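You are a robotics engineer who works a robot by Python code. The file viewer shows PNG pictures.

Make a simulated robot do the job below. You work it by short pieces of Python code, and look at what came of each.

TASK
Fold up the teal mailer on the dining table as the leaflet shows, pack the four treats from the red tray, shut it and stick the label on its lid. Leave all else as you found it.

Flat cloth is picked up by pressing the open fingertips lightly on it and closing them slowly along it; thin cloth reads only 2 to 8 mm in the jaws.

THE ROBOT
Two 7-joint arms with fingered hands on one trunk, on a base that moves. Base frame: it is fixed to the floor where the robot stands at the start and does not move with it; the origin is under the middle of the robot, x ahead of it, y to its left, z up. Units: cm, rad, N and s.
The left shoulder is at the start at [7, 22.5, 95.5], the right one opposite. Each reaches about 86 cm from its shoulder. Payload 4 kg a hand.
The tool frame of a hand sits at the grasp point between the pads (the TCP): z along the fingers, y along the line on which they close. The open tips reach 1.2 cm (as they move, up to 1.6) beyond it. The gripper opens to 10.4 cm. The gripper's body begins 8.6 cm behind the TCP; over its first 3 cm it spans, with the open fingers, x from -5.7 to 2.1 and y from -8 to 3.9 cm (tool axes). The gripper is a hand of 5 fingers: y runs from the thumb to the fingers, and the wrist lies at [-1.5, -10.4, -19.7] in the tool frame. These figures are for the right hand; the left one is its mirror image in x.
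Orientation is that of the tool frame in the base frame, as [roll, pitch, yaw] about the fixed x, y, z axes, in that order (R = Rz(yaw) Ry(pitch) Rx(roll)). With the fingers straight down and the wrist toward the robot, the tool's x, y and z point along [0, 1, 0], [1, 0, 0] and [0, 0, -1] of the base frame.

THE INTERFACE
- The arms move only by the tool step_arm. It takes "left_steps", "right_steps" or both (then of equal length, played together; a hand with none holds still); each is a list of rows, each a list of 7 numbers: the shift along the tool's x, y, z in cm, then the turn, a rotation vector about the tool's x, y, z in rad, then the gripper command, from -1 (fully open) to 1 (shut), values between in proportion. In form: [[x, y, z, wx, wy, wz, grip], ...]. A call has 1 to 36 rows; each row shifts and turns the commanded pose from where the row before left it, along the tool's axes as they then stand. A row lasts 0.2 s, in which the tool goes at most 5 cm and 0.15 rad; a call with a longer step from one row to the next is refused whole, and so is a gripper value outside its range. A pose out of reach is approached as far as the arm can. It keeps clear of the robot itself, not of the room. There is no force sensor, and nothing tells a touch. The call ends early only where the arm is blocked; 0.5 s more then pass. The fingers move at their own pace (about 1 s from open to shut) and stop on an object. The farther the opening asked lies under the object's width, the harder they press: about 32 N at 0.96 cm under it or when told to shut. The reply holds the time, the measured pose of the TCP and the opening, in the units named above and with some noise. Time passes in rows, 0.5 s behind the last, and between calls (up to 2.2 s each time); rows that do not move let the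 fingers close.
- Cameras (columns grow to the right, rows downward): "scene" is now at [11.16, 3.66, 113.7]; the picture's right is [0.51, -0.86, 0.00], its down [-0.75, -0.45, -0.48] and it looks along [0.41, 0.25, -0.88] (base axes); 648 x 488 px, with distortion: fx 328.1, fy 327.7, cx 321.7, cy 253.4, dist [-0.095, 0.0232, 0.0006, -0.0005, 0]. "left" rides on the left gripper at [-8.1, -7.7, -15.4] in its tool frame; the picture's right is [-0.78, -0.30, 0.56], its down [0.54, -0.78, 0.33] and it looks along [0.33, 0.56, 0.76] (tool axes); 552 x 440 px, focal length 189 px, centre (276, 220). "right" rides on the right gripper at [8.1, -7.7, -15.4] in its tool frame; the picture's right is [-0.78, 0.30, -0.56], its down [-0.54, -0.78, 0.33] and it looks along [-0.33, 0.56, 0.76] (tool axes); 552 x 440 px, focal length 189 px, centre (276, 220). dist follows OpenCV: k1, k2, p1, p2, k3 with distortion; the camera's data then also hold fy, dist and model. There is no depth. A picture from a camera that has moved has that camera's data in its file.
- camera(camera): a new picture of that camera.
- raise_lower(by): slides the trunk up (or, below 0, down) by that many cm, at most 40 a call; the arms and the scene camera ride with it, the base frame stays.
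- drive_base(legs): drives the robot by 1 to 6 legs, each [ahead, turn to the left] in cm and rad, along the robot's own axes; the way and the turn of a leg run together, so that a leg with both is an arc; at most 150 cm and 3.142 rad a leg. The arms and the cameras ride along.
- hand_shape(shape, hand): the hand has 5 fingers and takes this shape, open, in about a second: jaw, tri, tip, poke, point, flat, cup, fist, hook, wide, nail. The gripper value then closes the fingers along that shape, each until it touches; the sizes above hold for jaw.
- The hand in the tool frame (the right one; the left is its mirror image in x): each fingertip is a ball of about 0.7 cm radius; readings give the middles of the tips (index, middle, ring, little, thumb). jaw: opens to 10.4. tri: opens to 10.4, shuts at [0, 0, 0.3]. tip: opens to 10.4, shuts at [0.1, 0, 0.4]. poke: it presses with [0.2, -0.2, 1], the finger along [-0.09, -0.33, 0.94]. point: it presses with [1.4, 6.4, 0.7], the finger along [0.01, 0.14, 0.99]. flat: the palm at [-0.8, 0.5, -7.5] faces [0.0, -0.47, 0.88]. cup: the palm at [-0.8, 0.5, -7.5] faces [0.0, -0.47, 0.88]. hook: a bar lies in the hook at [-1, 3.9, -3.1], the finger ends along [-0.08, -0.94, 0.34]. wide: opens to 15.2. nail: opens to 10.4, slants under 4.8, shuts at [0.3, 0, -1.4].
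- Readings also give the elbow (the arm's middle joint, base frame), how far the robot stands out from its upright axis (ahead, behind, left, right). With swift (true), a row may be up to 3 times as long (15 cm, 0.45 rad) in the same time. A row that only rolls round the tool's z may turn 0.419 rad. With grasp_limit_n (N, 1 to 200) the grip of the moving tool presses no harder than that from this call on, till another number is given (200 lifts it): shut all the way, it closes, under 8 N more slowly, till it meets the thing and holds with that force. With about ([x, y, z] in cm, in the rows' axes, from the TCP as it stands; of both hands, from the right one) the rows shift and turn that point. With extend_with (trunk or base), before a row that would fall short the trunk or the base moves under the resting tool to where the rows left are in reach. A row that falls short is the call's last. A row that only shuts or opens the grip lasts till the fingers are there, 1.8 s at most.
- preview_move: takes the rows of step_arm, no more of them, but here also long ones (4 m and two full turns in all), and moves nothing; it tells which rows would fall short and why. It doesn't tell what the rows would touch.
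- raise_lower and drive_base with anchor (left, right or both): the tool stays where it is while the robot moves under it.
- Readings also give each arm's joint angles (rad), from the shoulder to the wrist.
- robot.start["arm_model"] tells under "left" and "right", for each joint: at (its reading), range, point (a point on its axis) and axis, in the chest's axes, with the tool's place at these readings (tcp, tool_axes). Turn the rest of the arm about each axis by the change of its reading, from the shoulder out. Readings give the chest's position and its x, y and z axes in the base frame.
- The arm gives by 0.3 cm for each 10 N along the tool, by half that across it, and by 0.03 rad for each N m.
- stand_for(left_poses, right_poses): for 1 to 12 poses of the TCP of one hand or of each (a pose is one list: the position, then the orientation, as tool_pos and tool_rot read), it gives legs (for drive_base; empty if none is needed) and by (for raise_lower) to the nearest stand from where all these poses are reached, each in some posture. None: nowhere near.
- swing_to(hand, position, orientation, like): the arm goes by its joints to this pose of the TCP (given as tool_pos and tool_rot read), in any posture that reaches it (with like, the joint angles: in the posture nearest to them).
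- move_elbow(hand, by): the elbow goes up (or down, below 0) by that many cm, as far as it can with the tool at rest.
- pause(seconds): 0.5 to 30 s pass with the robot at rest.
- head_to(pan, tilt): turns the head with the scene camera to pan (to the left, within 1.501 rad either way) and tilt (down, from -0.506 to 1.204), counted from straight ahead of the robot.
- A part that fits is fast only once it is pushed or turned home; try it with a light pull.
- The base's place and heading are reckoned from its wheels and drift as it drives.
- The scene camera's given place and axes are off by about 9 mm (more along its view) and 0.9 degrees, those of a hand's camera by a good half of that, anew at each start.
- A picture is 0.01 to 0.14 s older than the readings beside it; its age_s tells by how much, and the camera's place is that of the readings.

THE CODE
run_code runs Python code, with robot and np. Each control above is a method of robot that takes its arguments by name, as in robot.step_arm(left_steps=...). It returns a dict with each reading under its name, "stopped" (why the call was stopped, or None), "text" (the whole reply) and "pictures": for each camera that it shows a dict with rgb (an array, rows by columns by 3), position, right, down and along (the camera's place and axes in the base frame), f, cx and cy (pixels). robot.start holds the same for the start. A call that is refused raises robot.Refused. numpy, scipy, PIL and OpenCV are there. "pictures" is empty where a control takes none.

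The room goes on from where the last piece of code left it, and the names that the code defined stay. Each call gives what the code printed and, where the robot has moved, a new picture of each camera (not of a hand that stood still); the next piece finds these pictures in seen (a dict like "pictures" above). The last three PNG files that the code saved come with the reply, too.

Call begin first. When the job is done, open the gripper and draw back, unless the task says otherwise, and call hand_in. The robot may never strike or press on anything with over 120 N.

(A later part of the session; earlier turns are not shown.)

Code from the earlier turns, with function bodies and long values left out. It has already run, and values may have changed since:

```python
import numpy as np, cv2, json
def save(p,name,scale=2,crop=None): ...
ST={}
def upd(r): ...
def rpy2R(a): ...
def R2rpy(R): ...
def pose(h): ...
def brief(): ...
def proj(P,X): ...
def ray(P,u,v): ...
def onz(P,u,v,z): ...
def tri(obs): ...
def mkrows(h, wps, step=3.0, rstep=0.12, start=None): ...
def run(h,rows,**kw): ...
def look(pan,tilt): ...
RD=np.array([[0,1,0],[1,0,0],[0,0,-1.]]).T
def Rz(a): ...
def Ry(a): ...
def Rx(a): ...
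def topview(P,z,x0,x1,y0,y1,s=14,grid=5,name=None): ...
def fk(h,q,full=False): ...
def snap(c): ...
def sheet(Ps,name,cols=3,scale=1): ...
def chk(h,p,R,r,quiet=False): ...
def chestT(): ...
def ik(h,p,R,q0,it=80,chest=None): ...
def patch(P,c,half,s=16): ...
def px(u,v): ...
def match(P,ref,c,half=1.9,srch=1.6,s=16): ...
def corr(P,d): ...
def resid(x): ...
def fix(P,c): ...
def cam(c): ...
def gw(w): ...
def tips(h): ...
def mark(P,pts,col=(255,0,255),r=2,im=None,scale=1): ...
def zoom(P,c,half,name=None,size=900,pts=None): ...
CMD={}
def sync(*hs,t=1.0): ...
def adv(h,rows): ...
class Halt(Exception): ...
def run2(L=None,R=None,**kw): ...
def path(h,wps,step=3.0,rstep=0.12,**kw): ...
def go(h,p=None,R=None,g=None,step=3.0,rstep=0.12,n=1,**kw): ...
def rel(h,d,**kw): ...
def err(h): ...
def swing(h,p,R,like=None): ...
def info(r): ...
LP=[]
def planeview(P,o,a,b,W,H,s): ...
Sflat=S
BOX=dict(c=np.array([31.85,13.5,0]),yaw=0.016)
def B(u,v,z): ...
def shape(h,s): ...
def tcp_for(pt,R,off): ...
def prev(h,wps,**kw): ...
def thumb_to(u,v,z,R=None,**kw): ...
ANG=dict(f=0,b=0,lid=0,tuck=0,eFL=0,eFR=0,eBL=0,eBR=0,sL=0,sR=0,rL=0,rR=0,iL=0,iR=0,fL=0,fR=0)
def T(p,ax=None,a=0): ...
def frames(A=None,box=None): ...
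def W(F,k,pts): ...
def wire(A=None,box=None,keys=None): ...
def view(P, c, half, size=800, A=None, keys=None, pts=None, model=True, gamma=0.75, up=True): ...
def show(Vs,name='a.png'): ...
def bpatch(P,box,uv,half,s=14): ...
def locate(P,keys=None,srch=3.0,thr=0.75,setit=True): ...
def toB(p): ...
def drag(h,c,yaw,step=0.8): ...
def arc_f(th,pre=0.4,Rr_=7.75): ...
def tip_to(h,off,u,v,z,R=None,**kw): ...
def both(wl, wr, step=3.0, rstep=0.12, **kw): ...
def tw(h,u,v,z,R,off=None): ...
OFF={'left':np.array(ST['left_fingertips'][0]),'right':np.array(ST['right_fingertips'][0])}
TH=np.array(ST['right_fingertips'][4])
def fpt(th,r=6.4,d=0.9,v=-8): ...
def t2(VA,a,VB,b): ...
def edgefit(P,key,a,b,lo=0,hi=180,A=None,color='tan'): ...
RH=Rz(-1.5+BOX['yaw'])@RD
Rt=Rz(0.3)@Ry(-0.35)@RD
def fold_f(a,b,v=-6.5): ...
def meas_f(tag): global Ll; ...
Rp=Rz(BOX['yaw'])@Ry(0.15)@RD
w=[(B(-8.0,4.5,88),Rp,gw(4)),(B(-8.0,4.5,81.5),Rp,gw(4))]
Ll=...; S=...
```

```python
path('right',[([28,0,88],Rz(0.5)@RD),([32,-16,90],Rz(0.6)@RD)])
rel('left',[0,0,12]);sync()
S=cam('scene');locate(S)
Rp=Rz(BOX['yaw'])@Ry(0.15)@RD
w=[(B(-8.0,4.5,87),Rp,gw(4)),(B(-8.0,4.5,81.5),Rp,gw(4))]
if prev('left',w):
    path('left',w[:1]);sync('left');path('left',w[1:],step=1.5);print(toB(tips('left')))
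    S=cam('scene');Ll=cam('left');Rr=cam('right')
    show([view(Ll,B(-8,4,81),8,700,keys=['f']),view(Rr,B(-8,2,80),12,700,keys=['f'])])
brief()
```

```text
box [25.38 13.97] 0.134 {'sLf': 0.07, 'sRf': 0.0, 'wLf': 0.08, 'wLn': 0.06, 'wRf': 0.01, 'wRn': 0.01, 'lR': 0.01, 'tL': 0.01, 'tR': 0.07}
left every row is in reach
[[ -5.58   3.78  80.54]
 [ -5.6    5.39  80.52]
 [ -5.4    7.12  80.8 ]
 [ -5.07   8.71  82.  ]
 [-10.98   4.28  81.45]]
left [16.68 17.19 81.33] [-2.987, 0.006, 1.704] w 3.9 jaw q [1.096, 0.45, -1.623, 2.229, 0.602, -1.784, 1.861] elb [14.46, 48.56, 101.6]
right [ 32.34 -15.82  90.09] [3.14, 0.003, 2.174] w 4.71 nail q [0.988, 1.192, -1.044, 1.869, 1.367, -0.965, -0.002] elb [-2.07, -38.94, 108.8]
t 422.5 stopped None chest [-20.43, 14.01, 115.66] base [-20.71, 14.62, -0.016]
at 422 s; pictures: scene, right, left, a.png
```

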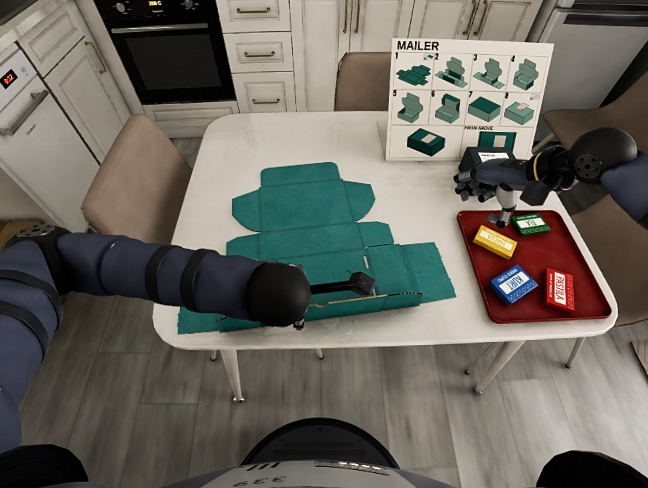

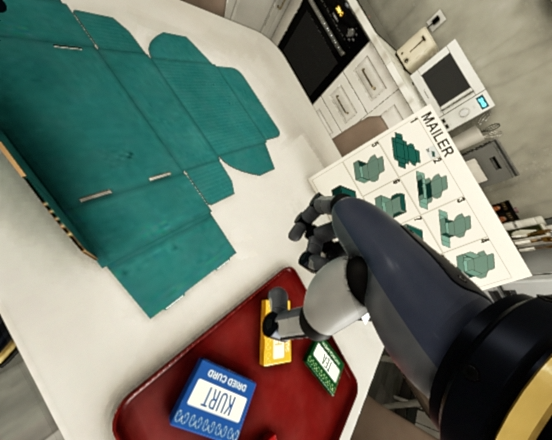

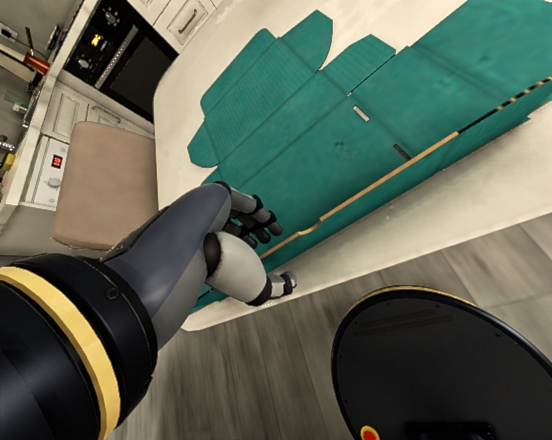

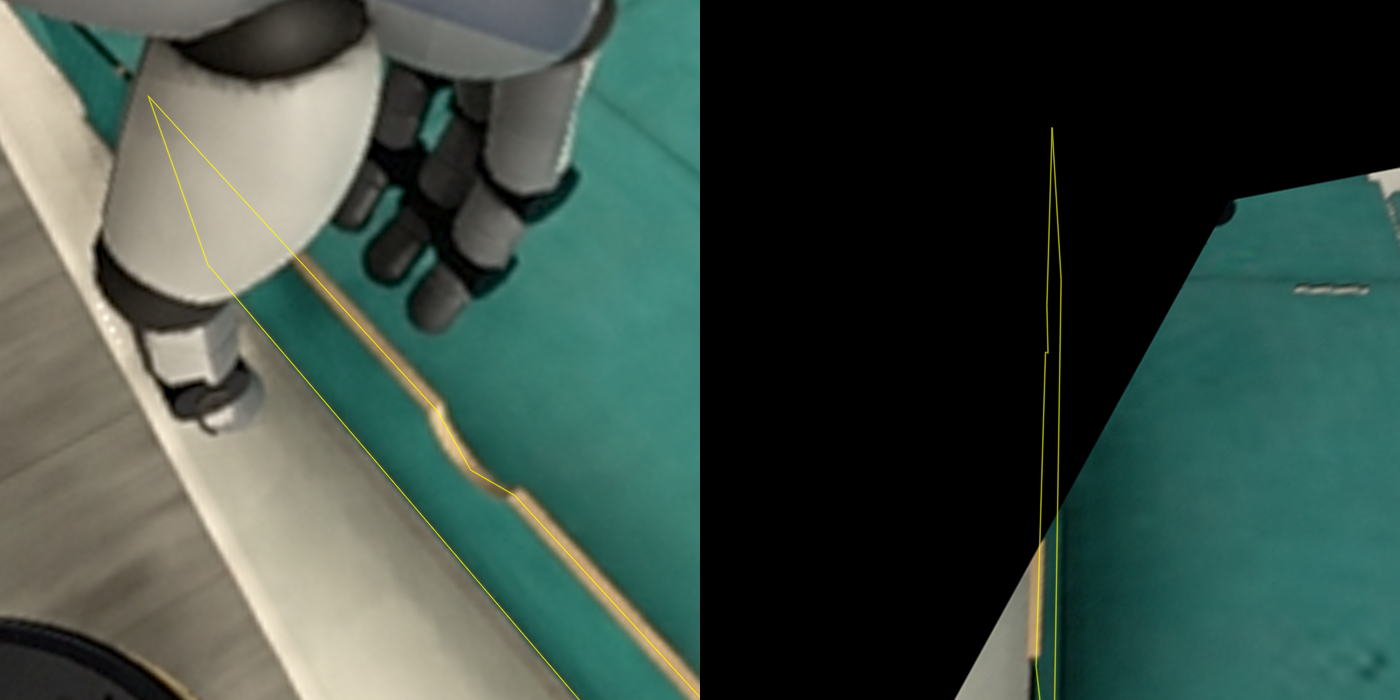

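```python
go('left',B(-7.9,4.5,80.9));go('left',g=1.0,grasp_limit_n=25);print(ST['left_gripper_width'],toB(tips('left')))
drag('left',(28.0,13.3),0.01,step=0.6);print(err('left'))
S=cam('scene');locate(S)
shape('right','poke')
```

```text
0.0 [[-7.52  3.89 80.28]
 [-7.57  5.58 80.28]
 [-7.61  7.16 80.71]
 [-7.48  8.78 81.93]
 [-8.93  4.44 80.6 ]]
[-0.13 -0.14 -0.1  -0.23  0.09  0.07]
box [27.74 14.26] 0.167 {'sRf': 0.14, 'wLn': 0.06, 'wRf': 0.01, 'wRn': 0.01, 'lL': 0.06, 'lR': 0.04, 'tL': 0.01, 'tR': 0.05}
at 428 s; pictures: scene, right, left
```

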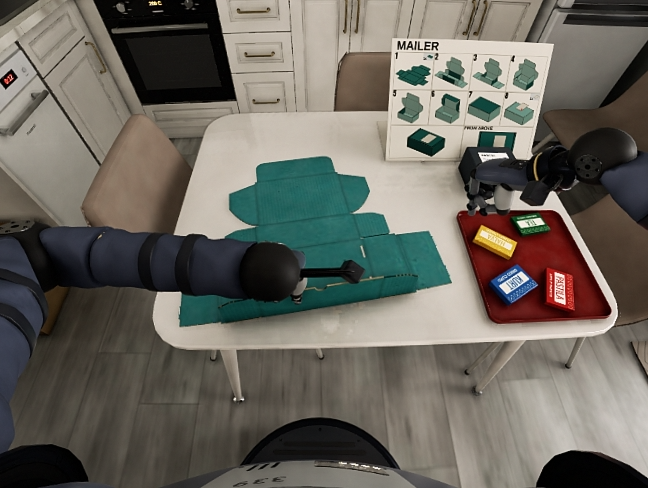

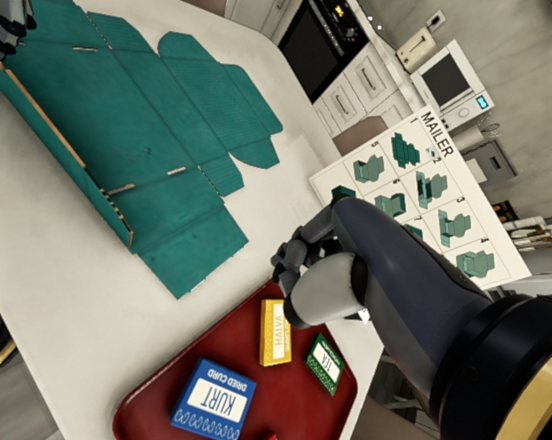

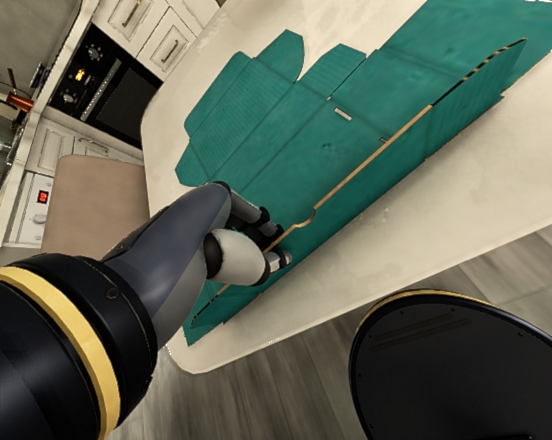

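```python
Ll=cam('left');print(ST['left_fingertips'],toB(tips('left')),edgefit(Ll,'f',(-7.65,-11),(-7.65,-2),30,170))
show([view(Ll,B(-8,4,81),5,700,keys=['f'],pts=tips('left')),view(cam('scene'),B(5,0,76),34,700)])
```

```text
[[-0.84, 0.63, 0.4], [1.03, 0.39, 0.38], [2.72, 0.25, -0.11], [4.27, 0.29, -1.23], [-0.33, -0.54, 0.29]] [[-6.74  3.66 80.32]
 [-6.68  5.54 80.37]
 [-6.48  7.23 80.87]
 [-6.03  8.73 81.97]
 [-7.78  4.34 80.61]] (np.float64(96.0), 0.197)
at 428 s; pictures: a.png
```

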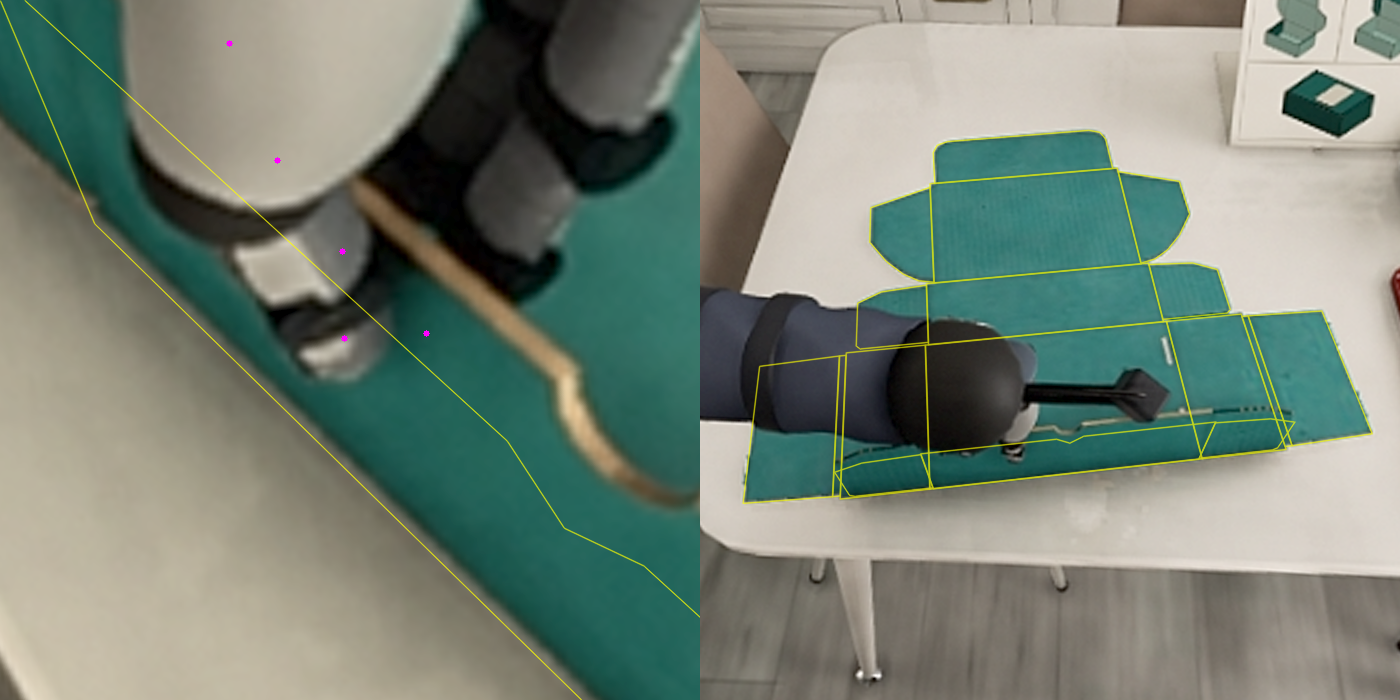

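```python
pb=toB(CMD['left'][0]);print(pb)
r0=np.hypot(pb[0]+7.85,pb[2]-75.0);a0=np.degrees(np.arctan2(pb[2]-75.0,-(pb[0]+7.85)));print(r0,a0)
def lever(dth,pre=0.1):
    a=np.radians(a0-dth);r=r0-pre
    return (B(-7.85-r*np.cos(a),pb[1],75.0+r*np.sin(a)),Rz(0.10)@Ry(0.15-np.radians(dth)*0.72)@RD)
w=[lever(d) for d in range(4,41,4)]
if prev('left',w):
    path('left',w,rstep=0.03);print(err('left'),ST['left_fingertips'])
    S=cam('scene');Rr=cam('right');Ll=cam('left')
    show([view(Rr,B(12,-8,80),24,800),view(S,B(8,0,78),34,800)])
```

```text
[-7.   4.7 80.9]
5.9602119492778804 98.15106611798385
left every row is in reach
[-0.12 -0.02 -0.01 -0.05 -0.06 -0.16] [[-0.71, 0.54, 0.4], [1.03, 0.52, 0.44], [2.8, 0.3, -0.06], [4.27, 0.29, -1.23], [-0.02, -0.73, 0.26]]
at 433 s; pictures: scene, left, a.png
```

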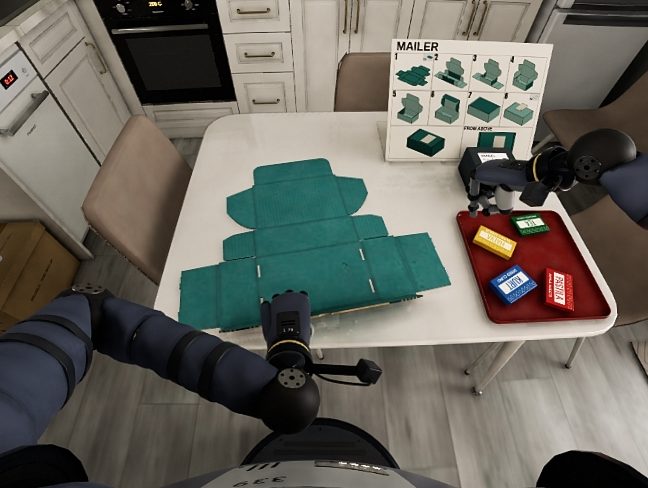

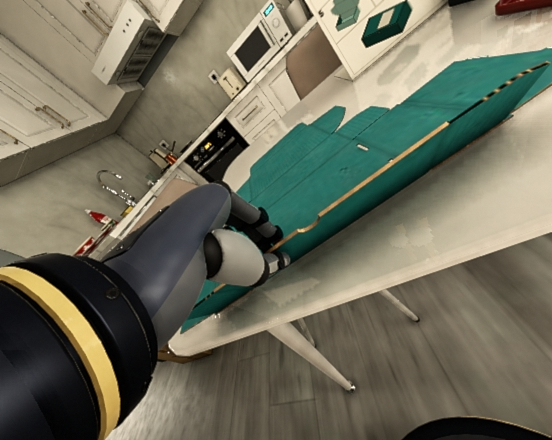

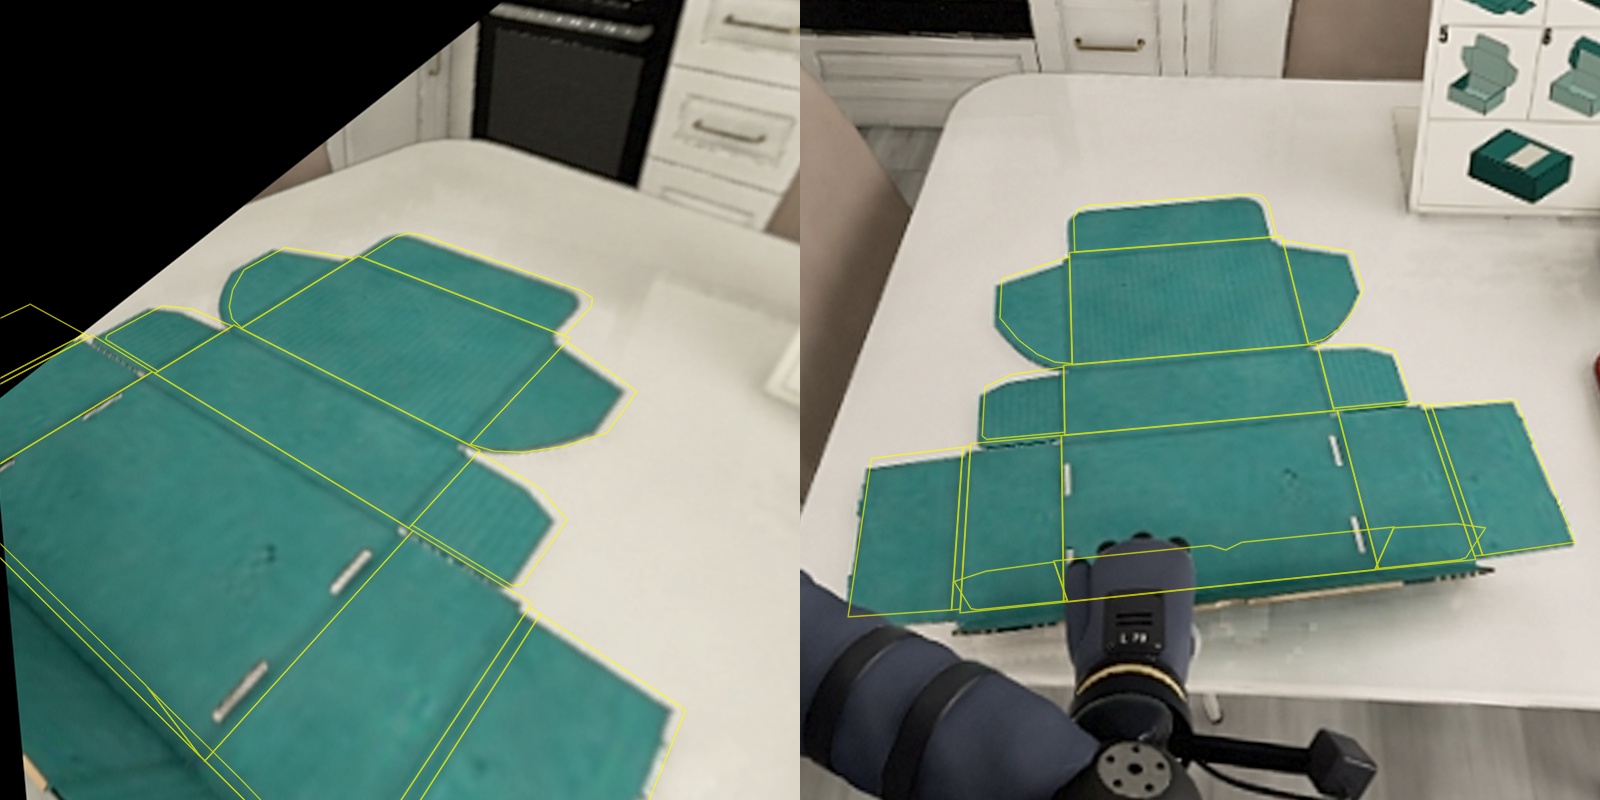

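```python
path('left',[lever(d,0) for d in range(36,7,-4)],rstep=0.03)
S=cam('scene');locate(S);pb=toB(CMD['left'][0]);print(pb)
def hang(beta):
    b=np.radians(beta);d=np.array([pb[0]-37.65,pb[2]-75.1])
    q=np.array([d[0]*np.cos(b)+d[1]*np.sin(b),-d[0]*np.sin(b)+d[1]*np.cos(b)])
    return (B(37.65+q[0]-0.01*beta,pb[1],75.1+q[1]),Rz(0.10)@Ry(0.05+b)@RD)
w=[hang(b) for b in range(2,23,2)]
if prev('left',w):
    path('left',w,rstep=0.04);print(err('left'),ST['left_fingertips'],toB(CMD['left'][0]))
    S=cam('scene');Rr=cam('right');Ll=cam('left')
    VA=view(Rr,B(16,-8,80),24,800,model=False);VB=view(S,B(16,-4,78),28,800,model=False);show([VA,VB])
```

```text
box [27.84 14.76] 0.202 {'sRf': 0.09, 'wRf': 0.02, 'wRn': 0.02, 'lL': 0.03, 'lR': 0.05, 'tL': 0.05, 'tR': 0.05}
[-7.86  4.49 80.96]
left every row is in reach
[-0.11  0.17  0.08 -0.12  0.08 -0.16] [[-0.32, 0.55, 0.29], [1.03, 0.49, 0.29], [2.83, 0.11, -0.1], [4.27, 0.29, -1.23], [0.12, -0.59, 0.23]] [-2.57  4.49 97.58]
at 439 s; pictures: scene, left, a.png
```

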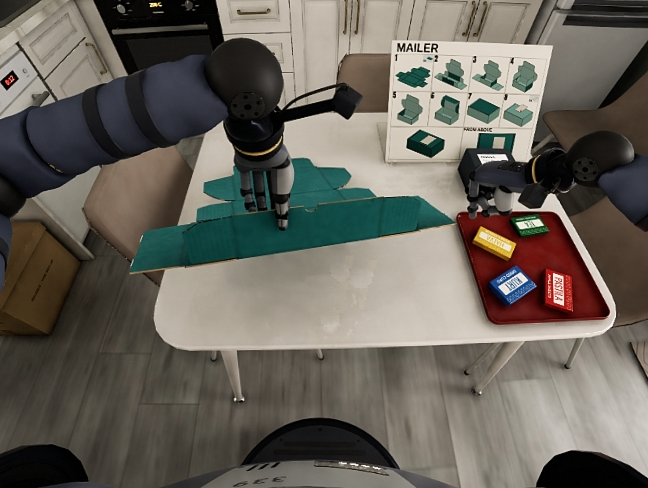

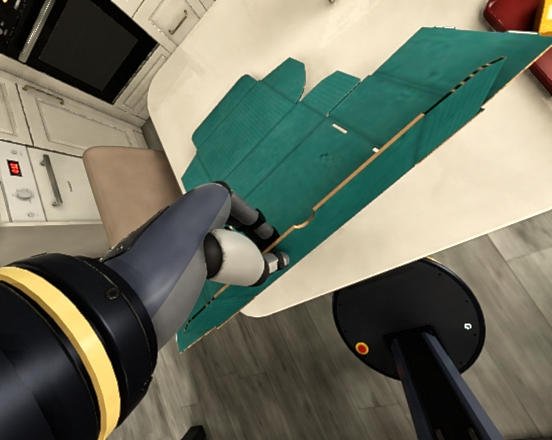

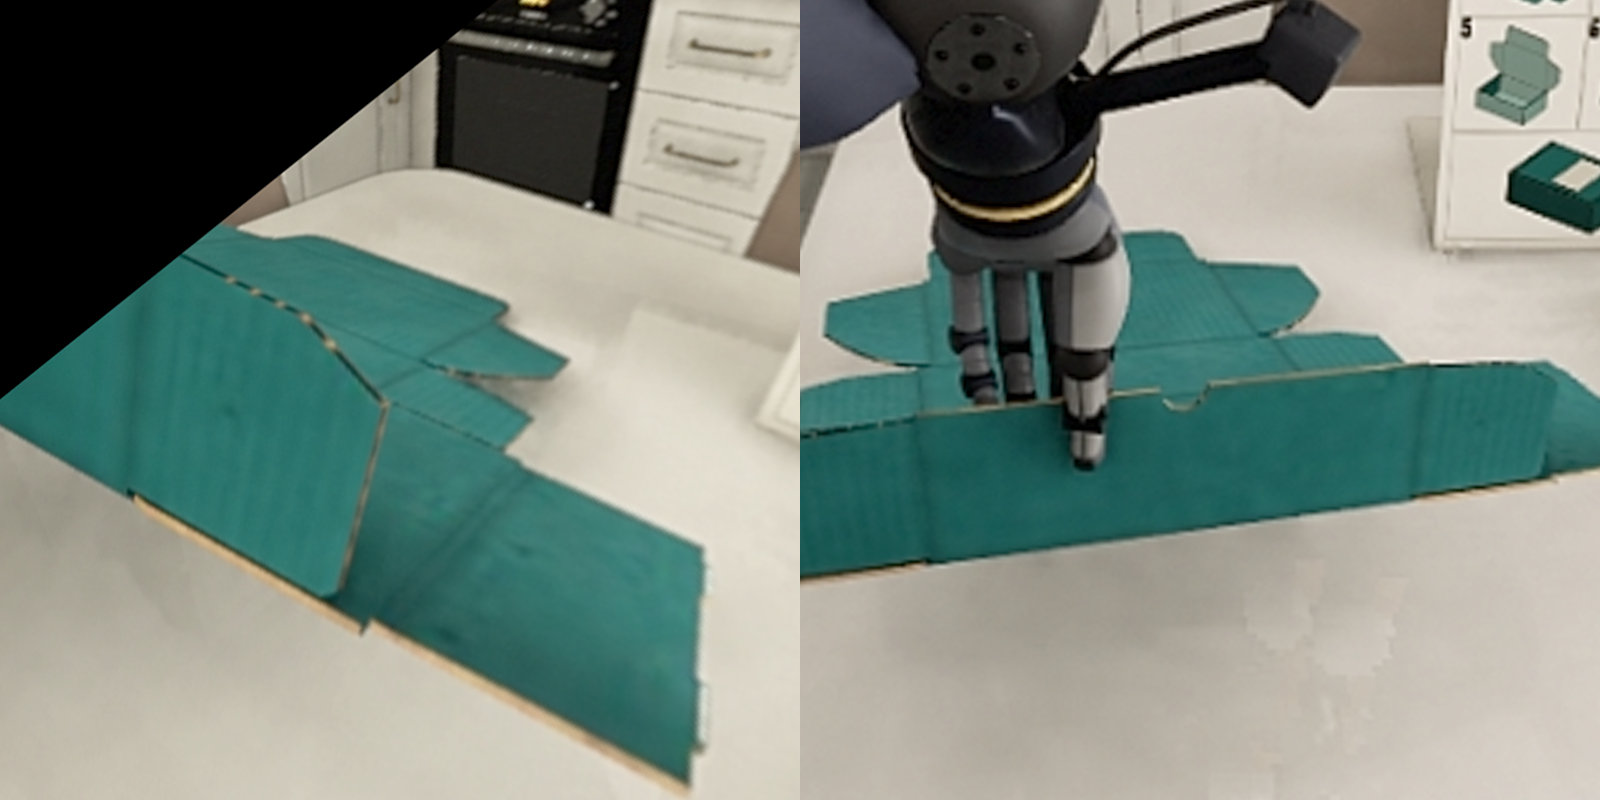

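```python
print('flap rear corner',t2(VA,(569,360),VB,(1301-800,266)))
print('flap front corner',t2(VA,(551,377),VB,(1319-800,292)))
print('lid hinge R',t2(VA,(424,365),VB,(1262-800,337)))
print('ear corner',t2(VA,(531,418),VB,(1378-800,337)))
print('wing rear corner',t2(VA,(702,549),VB,(1548-800,361)))
print('lid corner',t2(VA,(496,321),VB,(1203-800,260)))
print('front hinge R',t2(VA,(133,495),VB,(1412-800,497)))
brief()
```

```text
flap rear corner (array([ 28.24, -14.34,  78.1 ]), array([0.06, 0.06]))
flap front corner (array([ 23.86, -14.55,  79.35]), array([0.01, 0.01]))
lid hinge R (array([17.63, -8.66, 81.8 ]), array([0.03, 0.03]))
ear corner (array([ 15.63, -16.29,  82.38]), array([0.05, 0.05]))
wing rear corner (array([ 10.08, -25.94,  83.71]), array([0.04, 0.04]))
lid corner (array([31.56, -7.17, 77.17]), array([0.04, 0.04]))
front hinge R (array([ -3.84, -11.14,  90.9 ]), array([0.01, 0.01]))
left [24.31 18.82 97.66] [-2.706, 0.002, 1.668] w 0.0 jaw q [1.473, 0.501, -1.339, 1.932, 1.34, -1.758, 1.494] elb [16.94, 50.06, 113.57]
right [ 32.23 -15.78  90.11] [3.14, 0.003, 2.174] w 0.0 poke q [0.981, 1.19, -1.047, 1.866, 1.36, -0.953, -0.003] elb [-2.18, -39.01, 109.33]
t 439.3 stopped None chest [-20.34, 14.14, 116.12] base [-20.71, 14.62, -0.016]
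at 439 s; pictures: none, as the robot has not moved
```

```python
path('left',[hang(b) for b in range(20,-1,-2)],rstep=0.04)
go('left',g=gw(4));rel('left',[0,0,7]);go('left',[24,38,88],Rz(-0.1)@RD)
BOX.update(c=np.array([27.6,15.6,0]),yaw=0.3)
S=cam('scene');locate(S,srch=4)
print(edgefit(S,'f',(-7.65,-11),(-7.65,11),30,170))
show([view(S,B(8,0,76),36,900)])
```

```text
box [28.01 15.39] 0.273 {'sLf': 0.01, 'sRf': 0.01, 'wLn': 0.2, 'wRf': 0.01, 'wRn': 0.01, 'lL': 0.0, 'lR': 0.07, 'tL': 0.0, 'tR': 0.07}
(np.float64(62.0), 0.047)
at 446 s; pictures: scene, left, a.png
```

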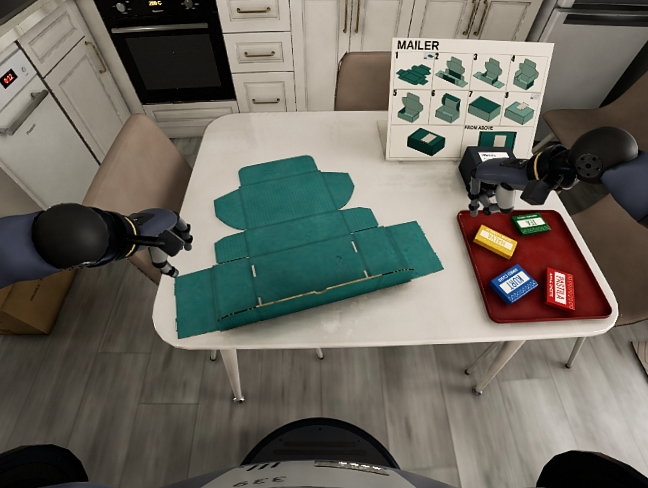

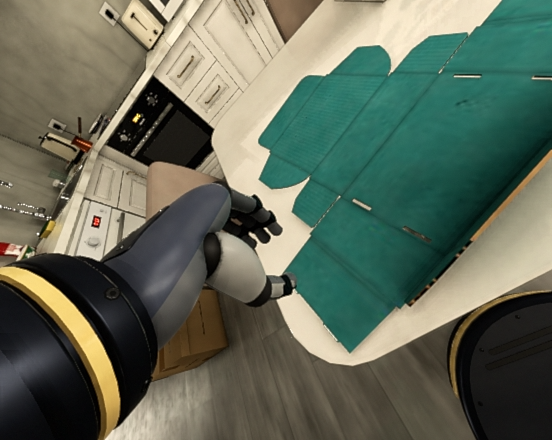

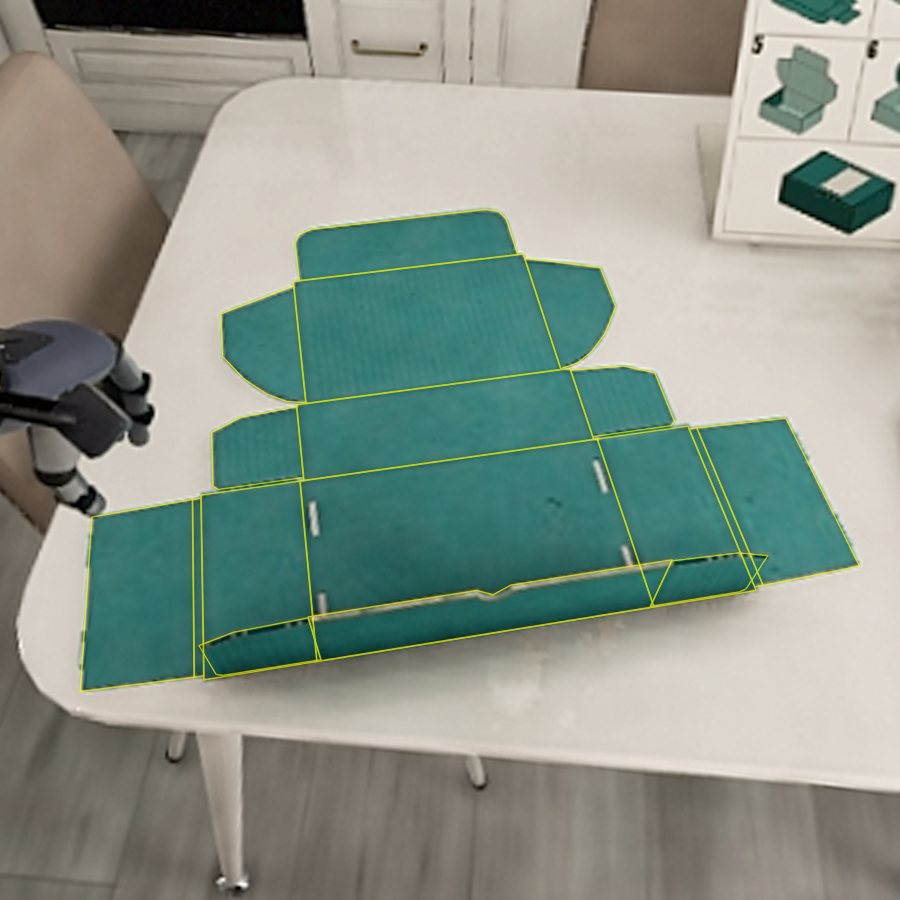

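```python
shape('left','tri');shape('right','nail');go('right',g=0.1,n=4);OFF['right']=np.array(ST['right_fingertips'][0])
Rp=Rz(0.15)@Ry(0.05)@RD
w=[(B(-7.9,0,87),Rp,gw(4)),(B(-7.9,0,80.3),Rp,gw(4))]
Ri=Rz(BOX['yaw'])@Ry(0.15)@RD
if prev('left',w):
    path('left',w[:1]);sync();path('left',w[1:],step=1.5);print(toB(tips('left')))
    go('left',g=1.0);print(ST['left_gripper_width'],ST['left_fingertips'])
    path('right',[tw('right',9,-24.5,82,Ri)]);path('right',[tw('right',9,-24.5,75.55,Ri)],step=1);path('right',[tw('right',7.7,-24.5,75.55,Ri)],step=.5)
    Pv=B(-7.9,0,0);y0=BOX['yaw'];wl=[];wr=[]
    for yw in np.linspace(y0,-0.03,14)[1:]:
        BOX.update(c=Pv+Rz(yw)@np.array([7.9,0,0]),yaw=yw)
        wr.append(tw('right',7.7,-24.5,75.55,Rz(yw)@Ry(0.15)@RD));wl.append((None,Rz(min(0.15,yw))@Ry(0.05)@RD))
    both(wl,wr,step=0.8)
    Ri=CMD['right'][1];path('right',[tw('right',8.8,-24.5,75.8,Ri),tw('right',9,-27,86,Ri)])
    S=cam('scene');locate(S)
```

```text
left every row is in reach
[[ -5.24  -1.22  79.59]
 [ -5.03   0.45  79.6 ]
 [ -7.91   2.4   85.69]
 [ -7.84   3.47  86.41]
 [-10.51   0.12  80.02]]
0.0 [[-0.92, 0.7, 0.42], [0.79, 0.4, 0.43], [2.47, -0.7, -5.72], [3.61, -0.82, -6.33], [-0.04, -0.73, 0.32]]
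box [28.15 13.35] -0.001 {'sRf': 0.01, 'wLn': 0.12, 'wRf': 0.0, 'wRn': 0.01, 'lL': 0.09, 'lR': 0.0, 'tL': 0.02, 'tR': 0.01}
at 467 s; pictures: scene, right, left
```

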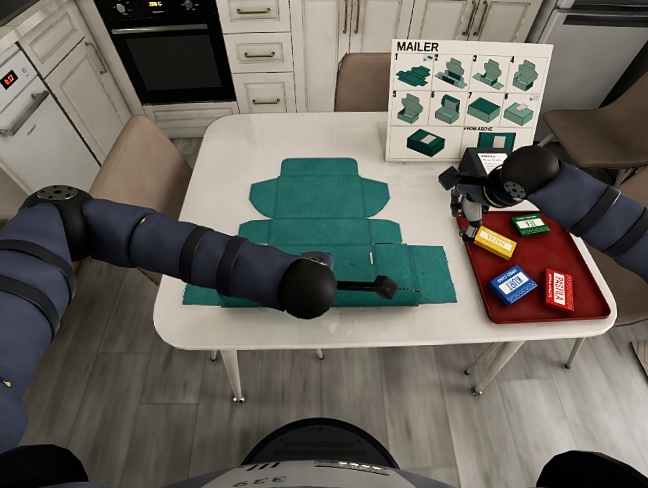

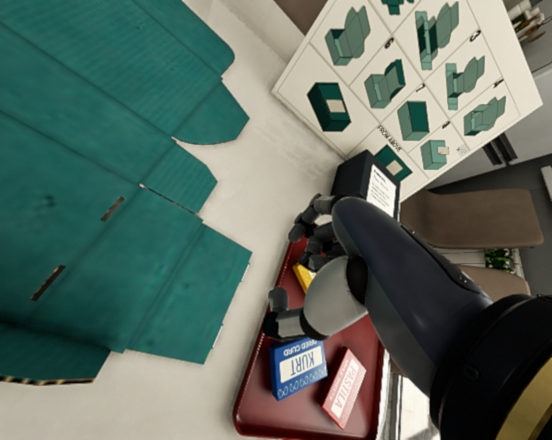

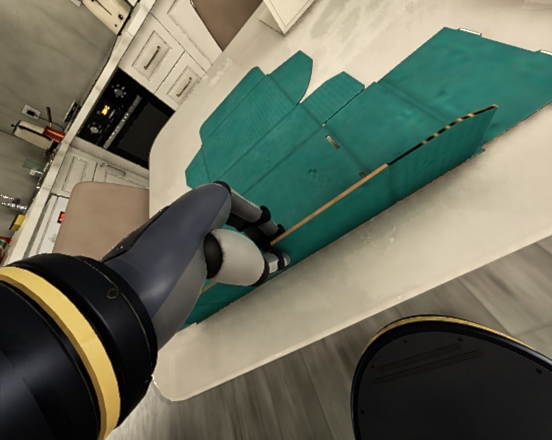

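```python
go('right',[34,-22,93],Rz(0.5)@RD);shape('right','poke');PK=np.array([0.2,0,0.25])
upd(robot.raise_lower(by=-7,anchor='both'));sync()
pb=toB(CMD['left'][0]);print(pb)
def hang(beta):
    b=np.radians(beta);d=np.array([pb[0]-37.65,pb[2]-75.1])
    q=np.array([d[0]*np.cos(b)+d[1]*np.sin(b),-d[0]*np.sin(b)+d[1]*np.cos(b)])
    return (B(37.65+q[0]-0.04*beta,pb[1],75.1+q[1]),Rz(-0.03)@Ry(0.05+b*0.9)@RD)
def Raxes(z,yhint):
    z=np.array(z,float);z/=np.linalg.norm(z);y=np.array(yhint,float);y=y-z*(y@z);y/=np.linalg.norm(y);return np.array([np.cross(y,z),y,z]).T
sg=np.radians(30)
Rk=Rz(0.12)@Raxes([0,np.cos(sg),-np.sin(sg)],[1,0,0])
w=[hang(b) for b in range(2,29,2)]
ok=prev('right',[tw('right',22,-26,90,Rk,PK),tw('right',24,-20,78.2,Rk,PK),tw('right',24,-16,78.2,Rk,PK),tw('right',8,-16,90,Rk,PK)])
if prev('left',w):
    path('left',w,rstep=0.04);print(err('left'),ST['left_fingertips'],toB(CMD['left'][0]))
    S=cam('scene');Rr=cam('right');Ll=cam('left')
    VA=view(Rr,B(20,-12,80),18,800,model=False);VB=view(Ll,B(20,-12,80),20,800,model=False);show([VA,VB])
```

```text
[-7.66 -0.11 80.38]
right every row is in reach
left every row is in reach
[ 0.15  0.09 -0.12 -0.33  0.4  -0.1 ] [[-0.95, 0.69, 0.37], [0.92, 0.34, 0.3], [2.41, -0.38, -6.57], [3.72, -0.6, -7.01], [-0.14, -0.69, 0.38]] [ -0.99  -0.11 101.03]
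at 476 s; pictures: scene, right, left, a.png
```

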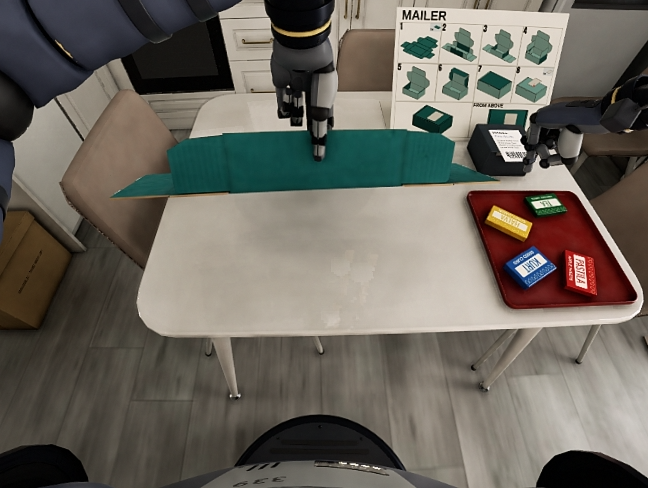

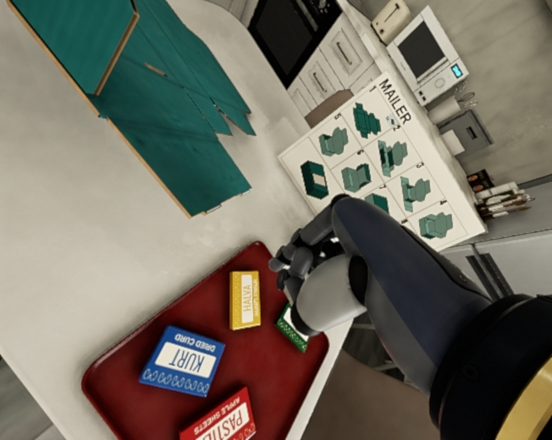

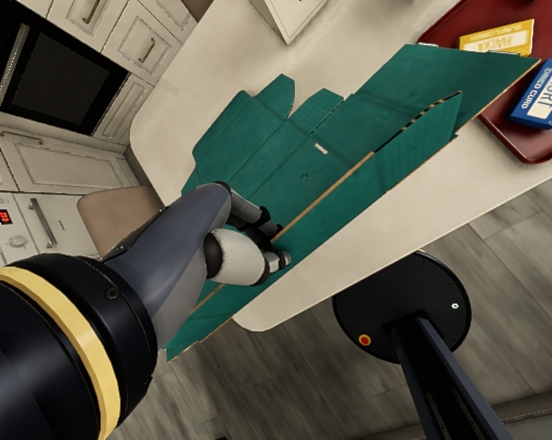

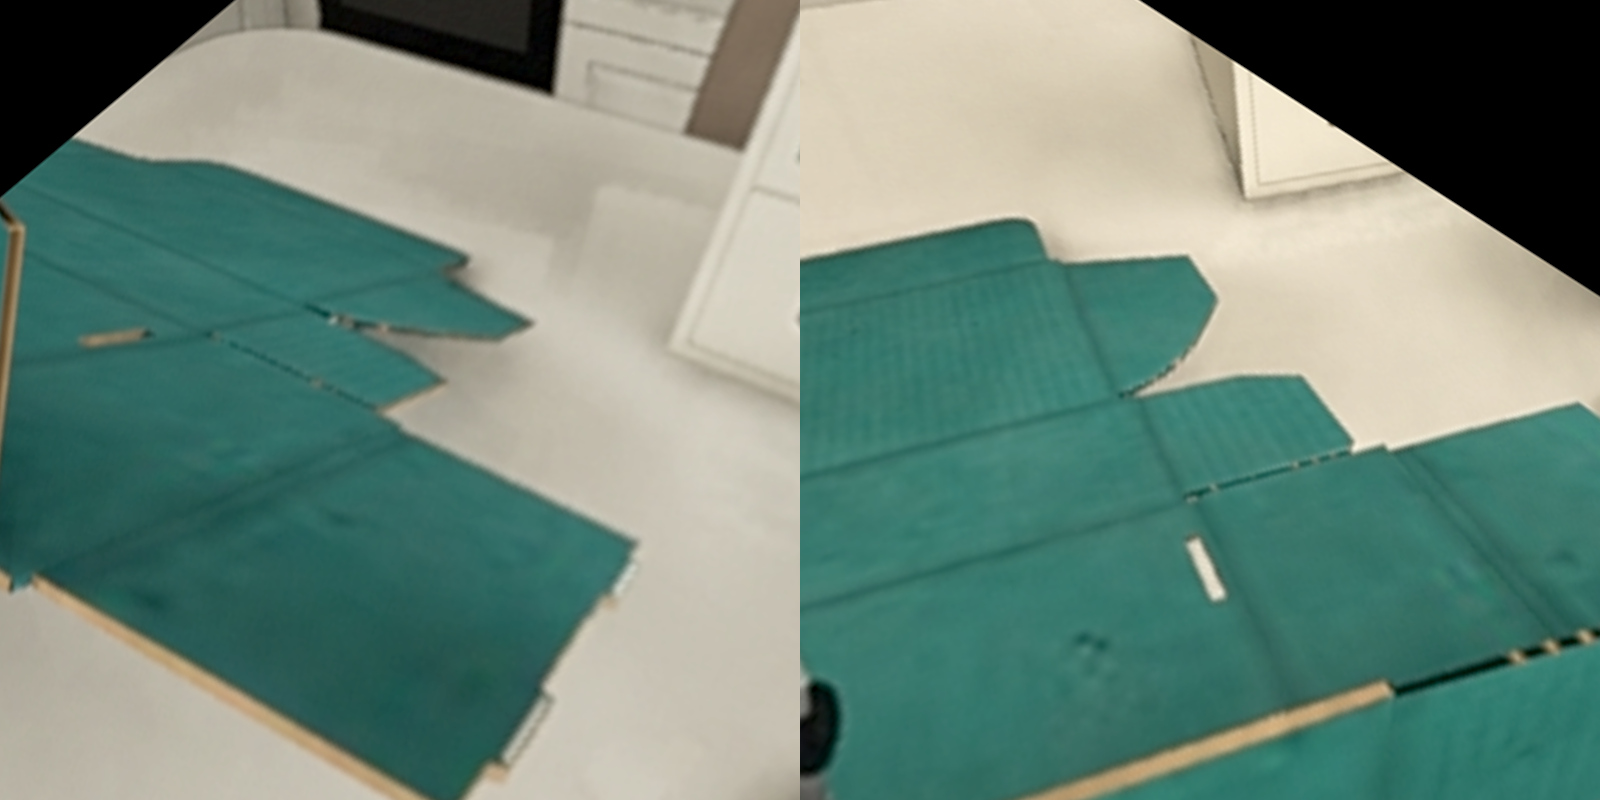

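```python
print('flap rear corner',t2(VA,(533,323),VB,(1187-800,256)))
print('flap front corner',t2(VA,(501,340),VB,(1217-800,299)))
print('lid hinge R',t2(VA,(307,307),VB,(1120-800,396)))
print('ear corner',t2(VA,(444,381),VB,(1301-800,376)))
print('wing rear corner',t2(VA,(637,543),VB,(1579-800,404)))
print('lid corner',t2(VA,(452,278),VB,(1063-800,263)))
LPc=LP[1]
print('label corners',tri([(LPc,127,320),(Sflat,520,162.5)]),tri([(LPc,202,341),(Sflat,557.5,162)]),tri([(LPc,191,222),(Sflat,505,125)]),tri([(LPc,241,251),(Sflat,536,125)]))
```

```text
flap rear corner (array([ 29.74, -13.24,  78.95]), array([0.03, 0.03]))
flap front corner (array([ 25.15, -13.97,  81.07]), array([0.04, 0.04]))
lid hinge R (array([18.61, -8.07, 84.28]), array([0.02, 0.02]))
ear corner (array([ 17.51, -16.02,  85.06]), array([0.06, 0.06]))
wing rear corner (array([ 12.65, -25.97,  87.6 ]), array([0.04, 0.04]))
lid corner (array([32.24, -6.35, 77.27]), array([0.18, 0.18]))
label corners (array([ 47.63, -27.35,  82.03]), array([0.34, 0.34])) (array([ 47.88, -35.22,  82.33]), array([0.14, 0.14])) (array([ 59.16, -27.42,  82.43]), array([0.11, 0.11])) (array([ 59.3 , -35.  ,  82.43]), array([0.19, 0.19]))
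at 476 s; pictures: none, as the robot has not moved
```

```python
upd(robot.drive_base(legs=[[5,0]],anchor='both'));sync();brief()
Rk=Rz(0.15)@Raxes([0,np.cos(sg),-np.sin(sg)],[1,0,0])
w=[([44,-21,93],Rk),tw('right',25.5,-24,87,Rk,PK),tw('right',26.2,-16.5,78.6,Rk,PK)]
if prev('right',w+[tw('right',26.2,-12,78.2,Rk,PK)]):
    path('right',w[:2]);path('right',w[2:],step=1.5);sync('right');brief();print(toB(tips('right')))
    S=cam('scene');Rr=cam('right');Ll=cam('left')
    VA=view(Rr,B(24,-14,80),9,800,model=False);VB=view(Ll,B(22,-18,80),16,800,model=False);show([VA,VB])
```

```text
left [ 27.35  13.33 100.91] [-2.648, 0.006, 1.539] w 0.0 tri q [1.758, 0.332, -1.342, 1.759, 1.651, -1.791, 1.428] elb [23.43, 44.63, 115.23]
right [ 33.7  -21.9   93.08] [-3.14, -0.002, 2.067] w 0.02 poke q [1.093, 1.4, -0.913, 1.943, 1.564, -1.129, 0.0] elb [-2.6, -41.16, 106.38]
t 478.6 stopped None chest [-15.37, 13.95, 108.8] base [-15.21, 13.9, -0.016]
right every row is in reach
left [ 27.38  13.47 101.01] [-2.646, 0.007, 1.542] w 0.0 tri q [1.759, 0.332, -1.342, 1.758, 1.653, -1.794, 1.428] elb [23.43, 44.63, 115.23]
right [54.27 -3.61 78.54] [-3.137, -1.044, 1.721] w 0.02 poke q [0.979, 0.503, -0.901, 0.73, 2.149, -0.918, -0.22] elb [16.33, -23.85, 93.26]
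t 485.2 stopped None chest [-15.31, 13.97, 108.68] base [-15.21, 13.9, -0.016]
[[ 26.07 -16.4   78.72]
 [ 26.45 -21.47  80.08]
 [ 26.34 -23.04  79.19]
 [ 26.4  -24.17  78.47]
 [ 26.38 -20.14  81.13]]
at 485 s; pictures: scene, right, a.png
```

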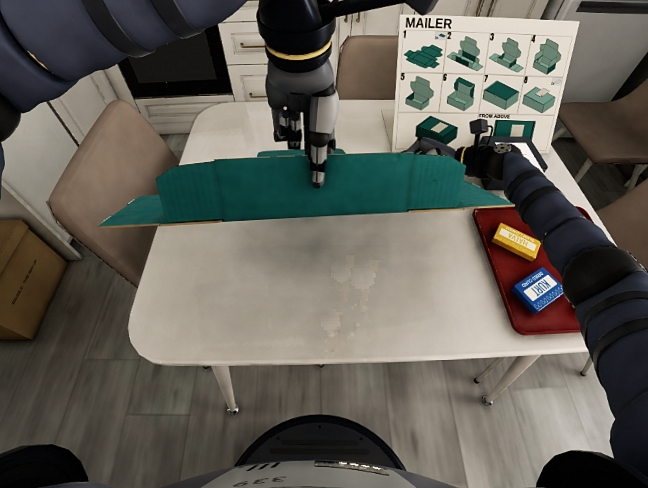

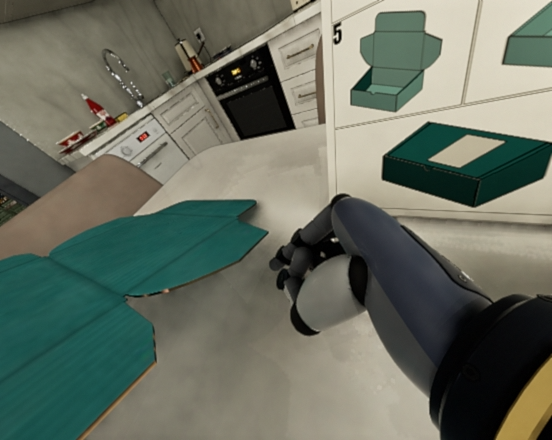

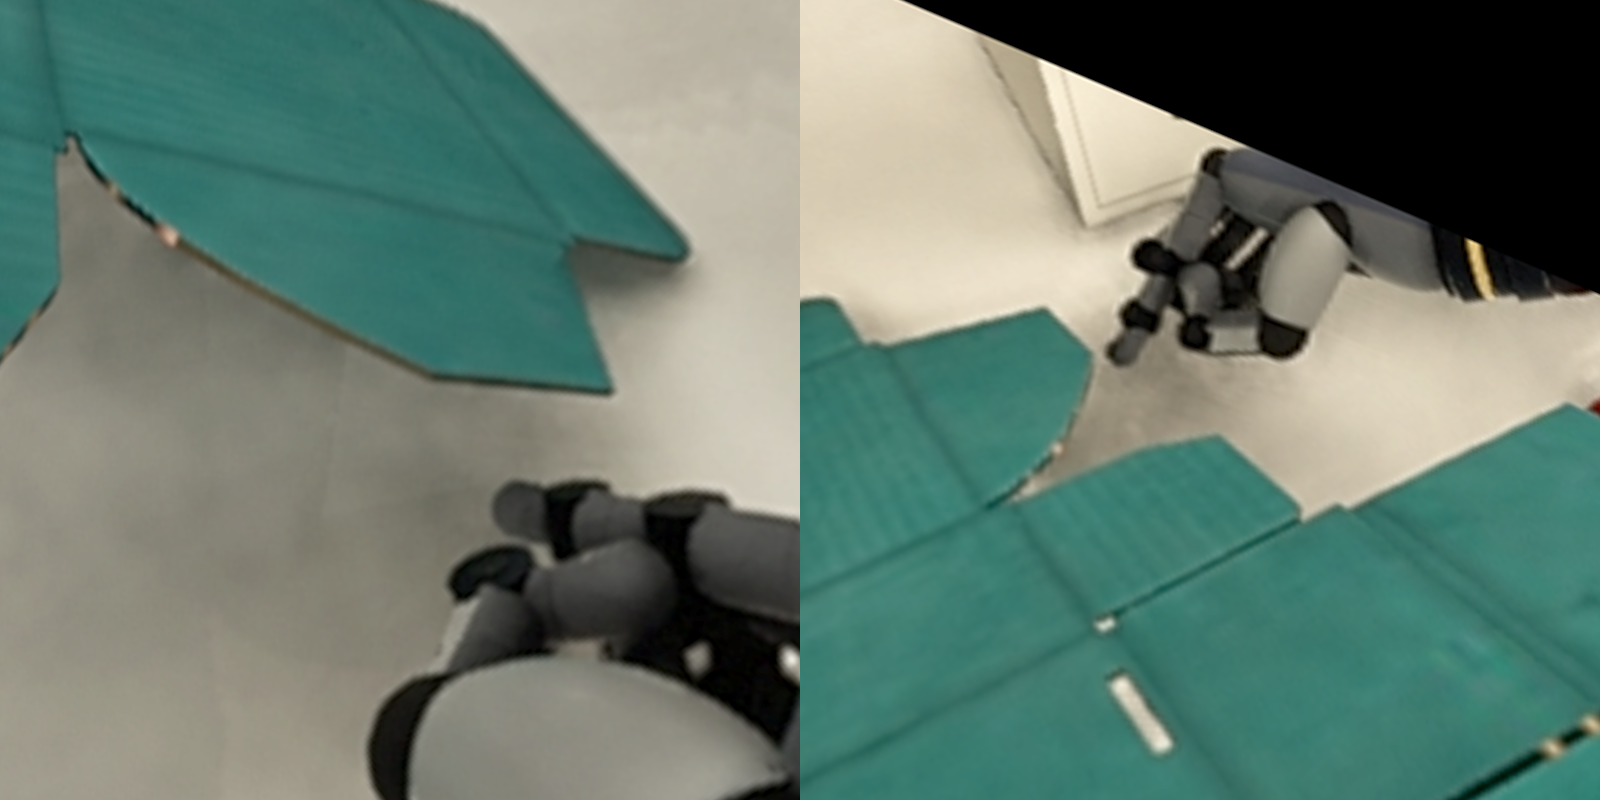

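```python
a=t2(VA,(433,376),VB,(1092-800,353));b=t2(VA,(611,391),VB,(1047-800,308));print(a,b)
e=a[0]+0.22*(b[0]-a[0]);print(e)
path('right',[tw('right',e[0]-0.2,e[1]+1.9,78.2,Rk,PK)],step=0.7);print(err('right'),toB(tips('right')[0]))
Rr=cam('right');V0=view(Rr,B(24,-14,80),9,600,model=False)
bs=list(range(26,-1,-2));wl=[];wr=[]
for b_ in bs:
    f=(28-b_)/28;p,R=hang(b_);wl.append((p+np.array([0,2.0*f,0]),R))
    wr.append(tw('right',e[0]-0.2-2.6*min(1,f*1.5),e[1]+1.9,78.2+1.8*f,Rk,PK))
both(wl[:7],wr[:7],rstep=0.04)
Rr=cam('right');V1=view(Rr,B(24,-14,80),9,600,model=False)
show([V0,V1]);print(err('left'),err('right'))
```

```text
(array([ 24.69, -14.67,  81.44]), array([0.21, 0.21])) (array([ 29.34, -14.17,  79.17]), array([0.13, 0.13]))
[ 25.71 -14.56  80.94]
[-0.13  0.16 -0.04  0.13 -0.2  -0.19] [ 25.36 -12.29  78.29]
[ 0.08  0.09  0.12 -0.06 -0.07 -0.1 ] [ 0.05  0.08 -0.06 -0.04 -0.2  -0.2 ]
at 489 s; pictures: scene, right, left, a.png
```

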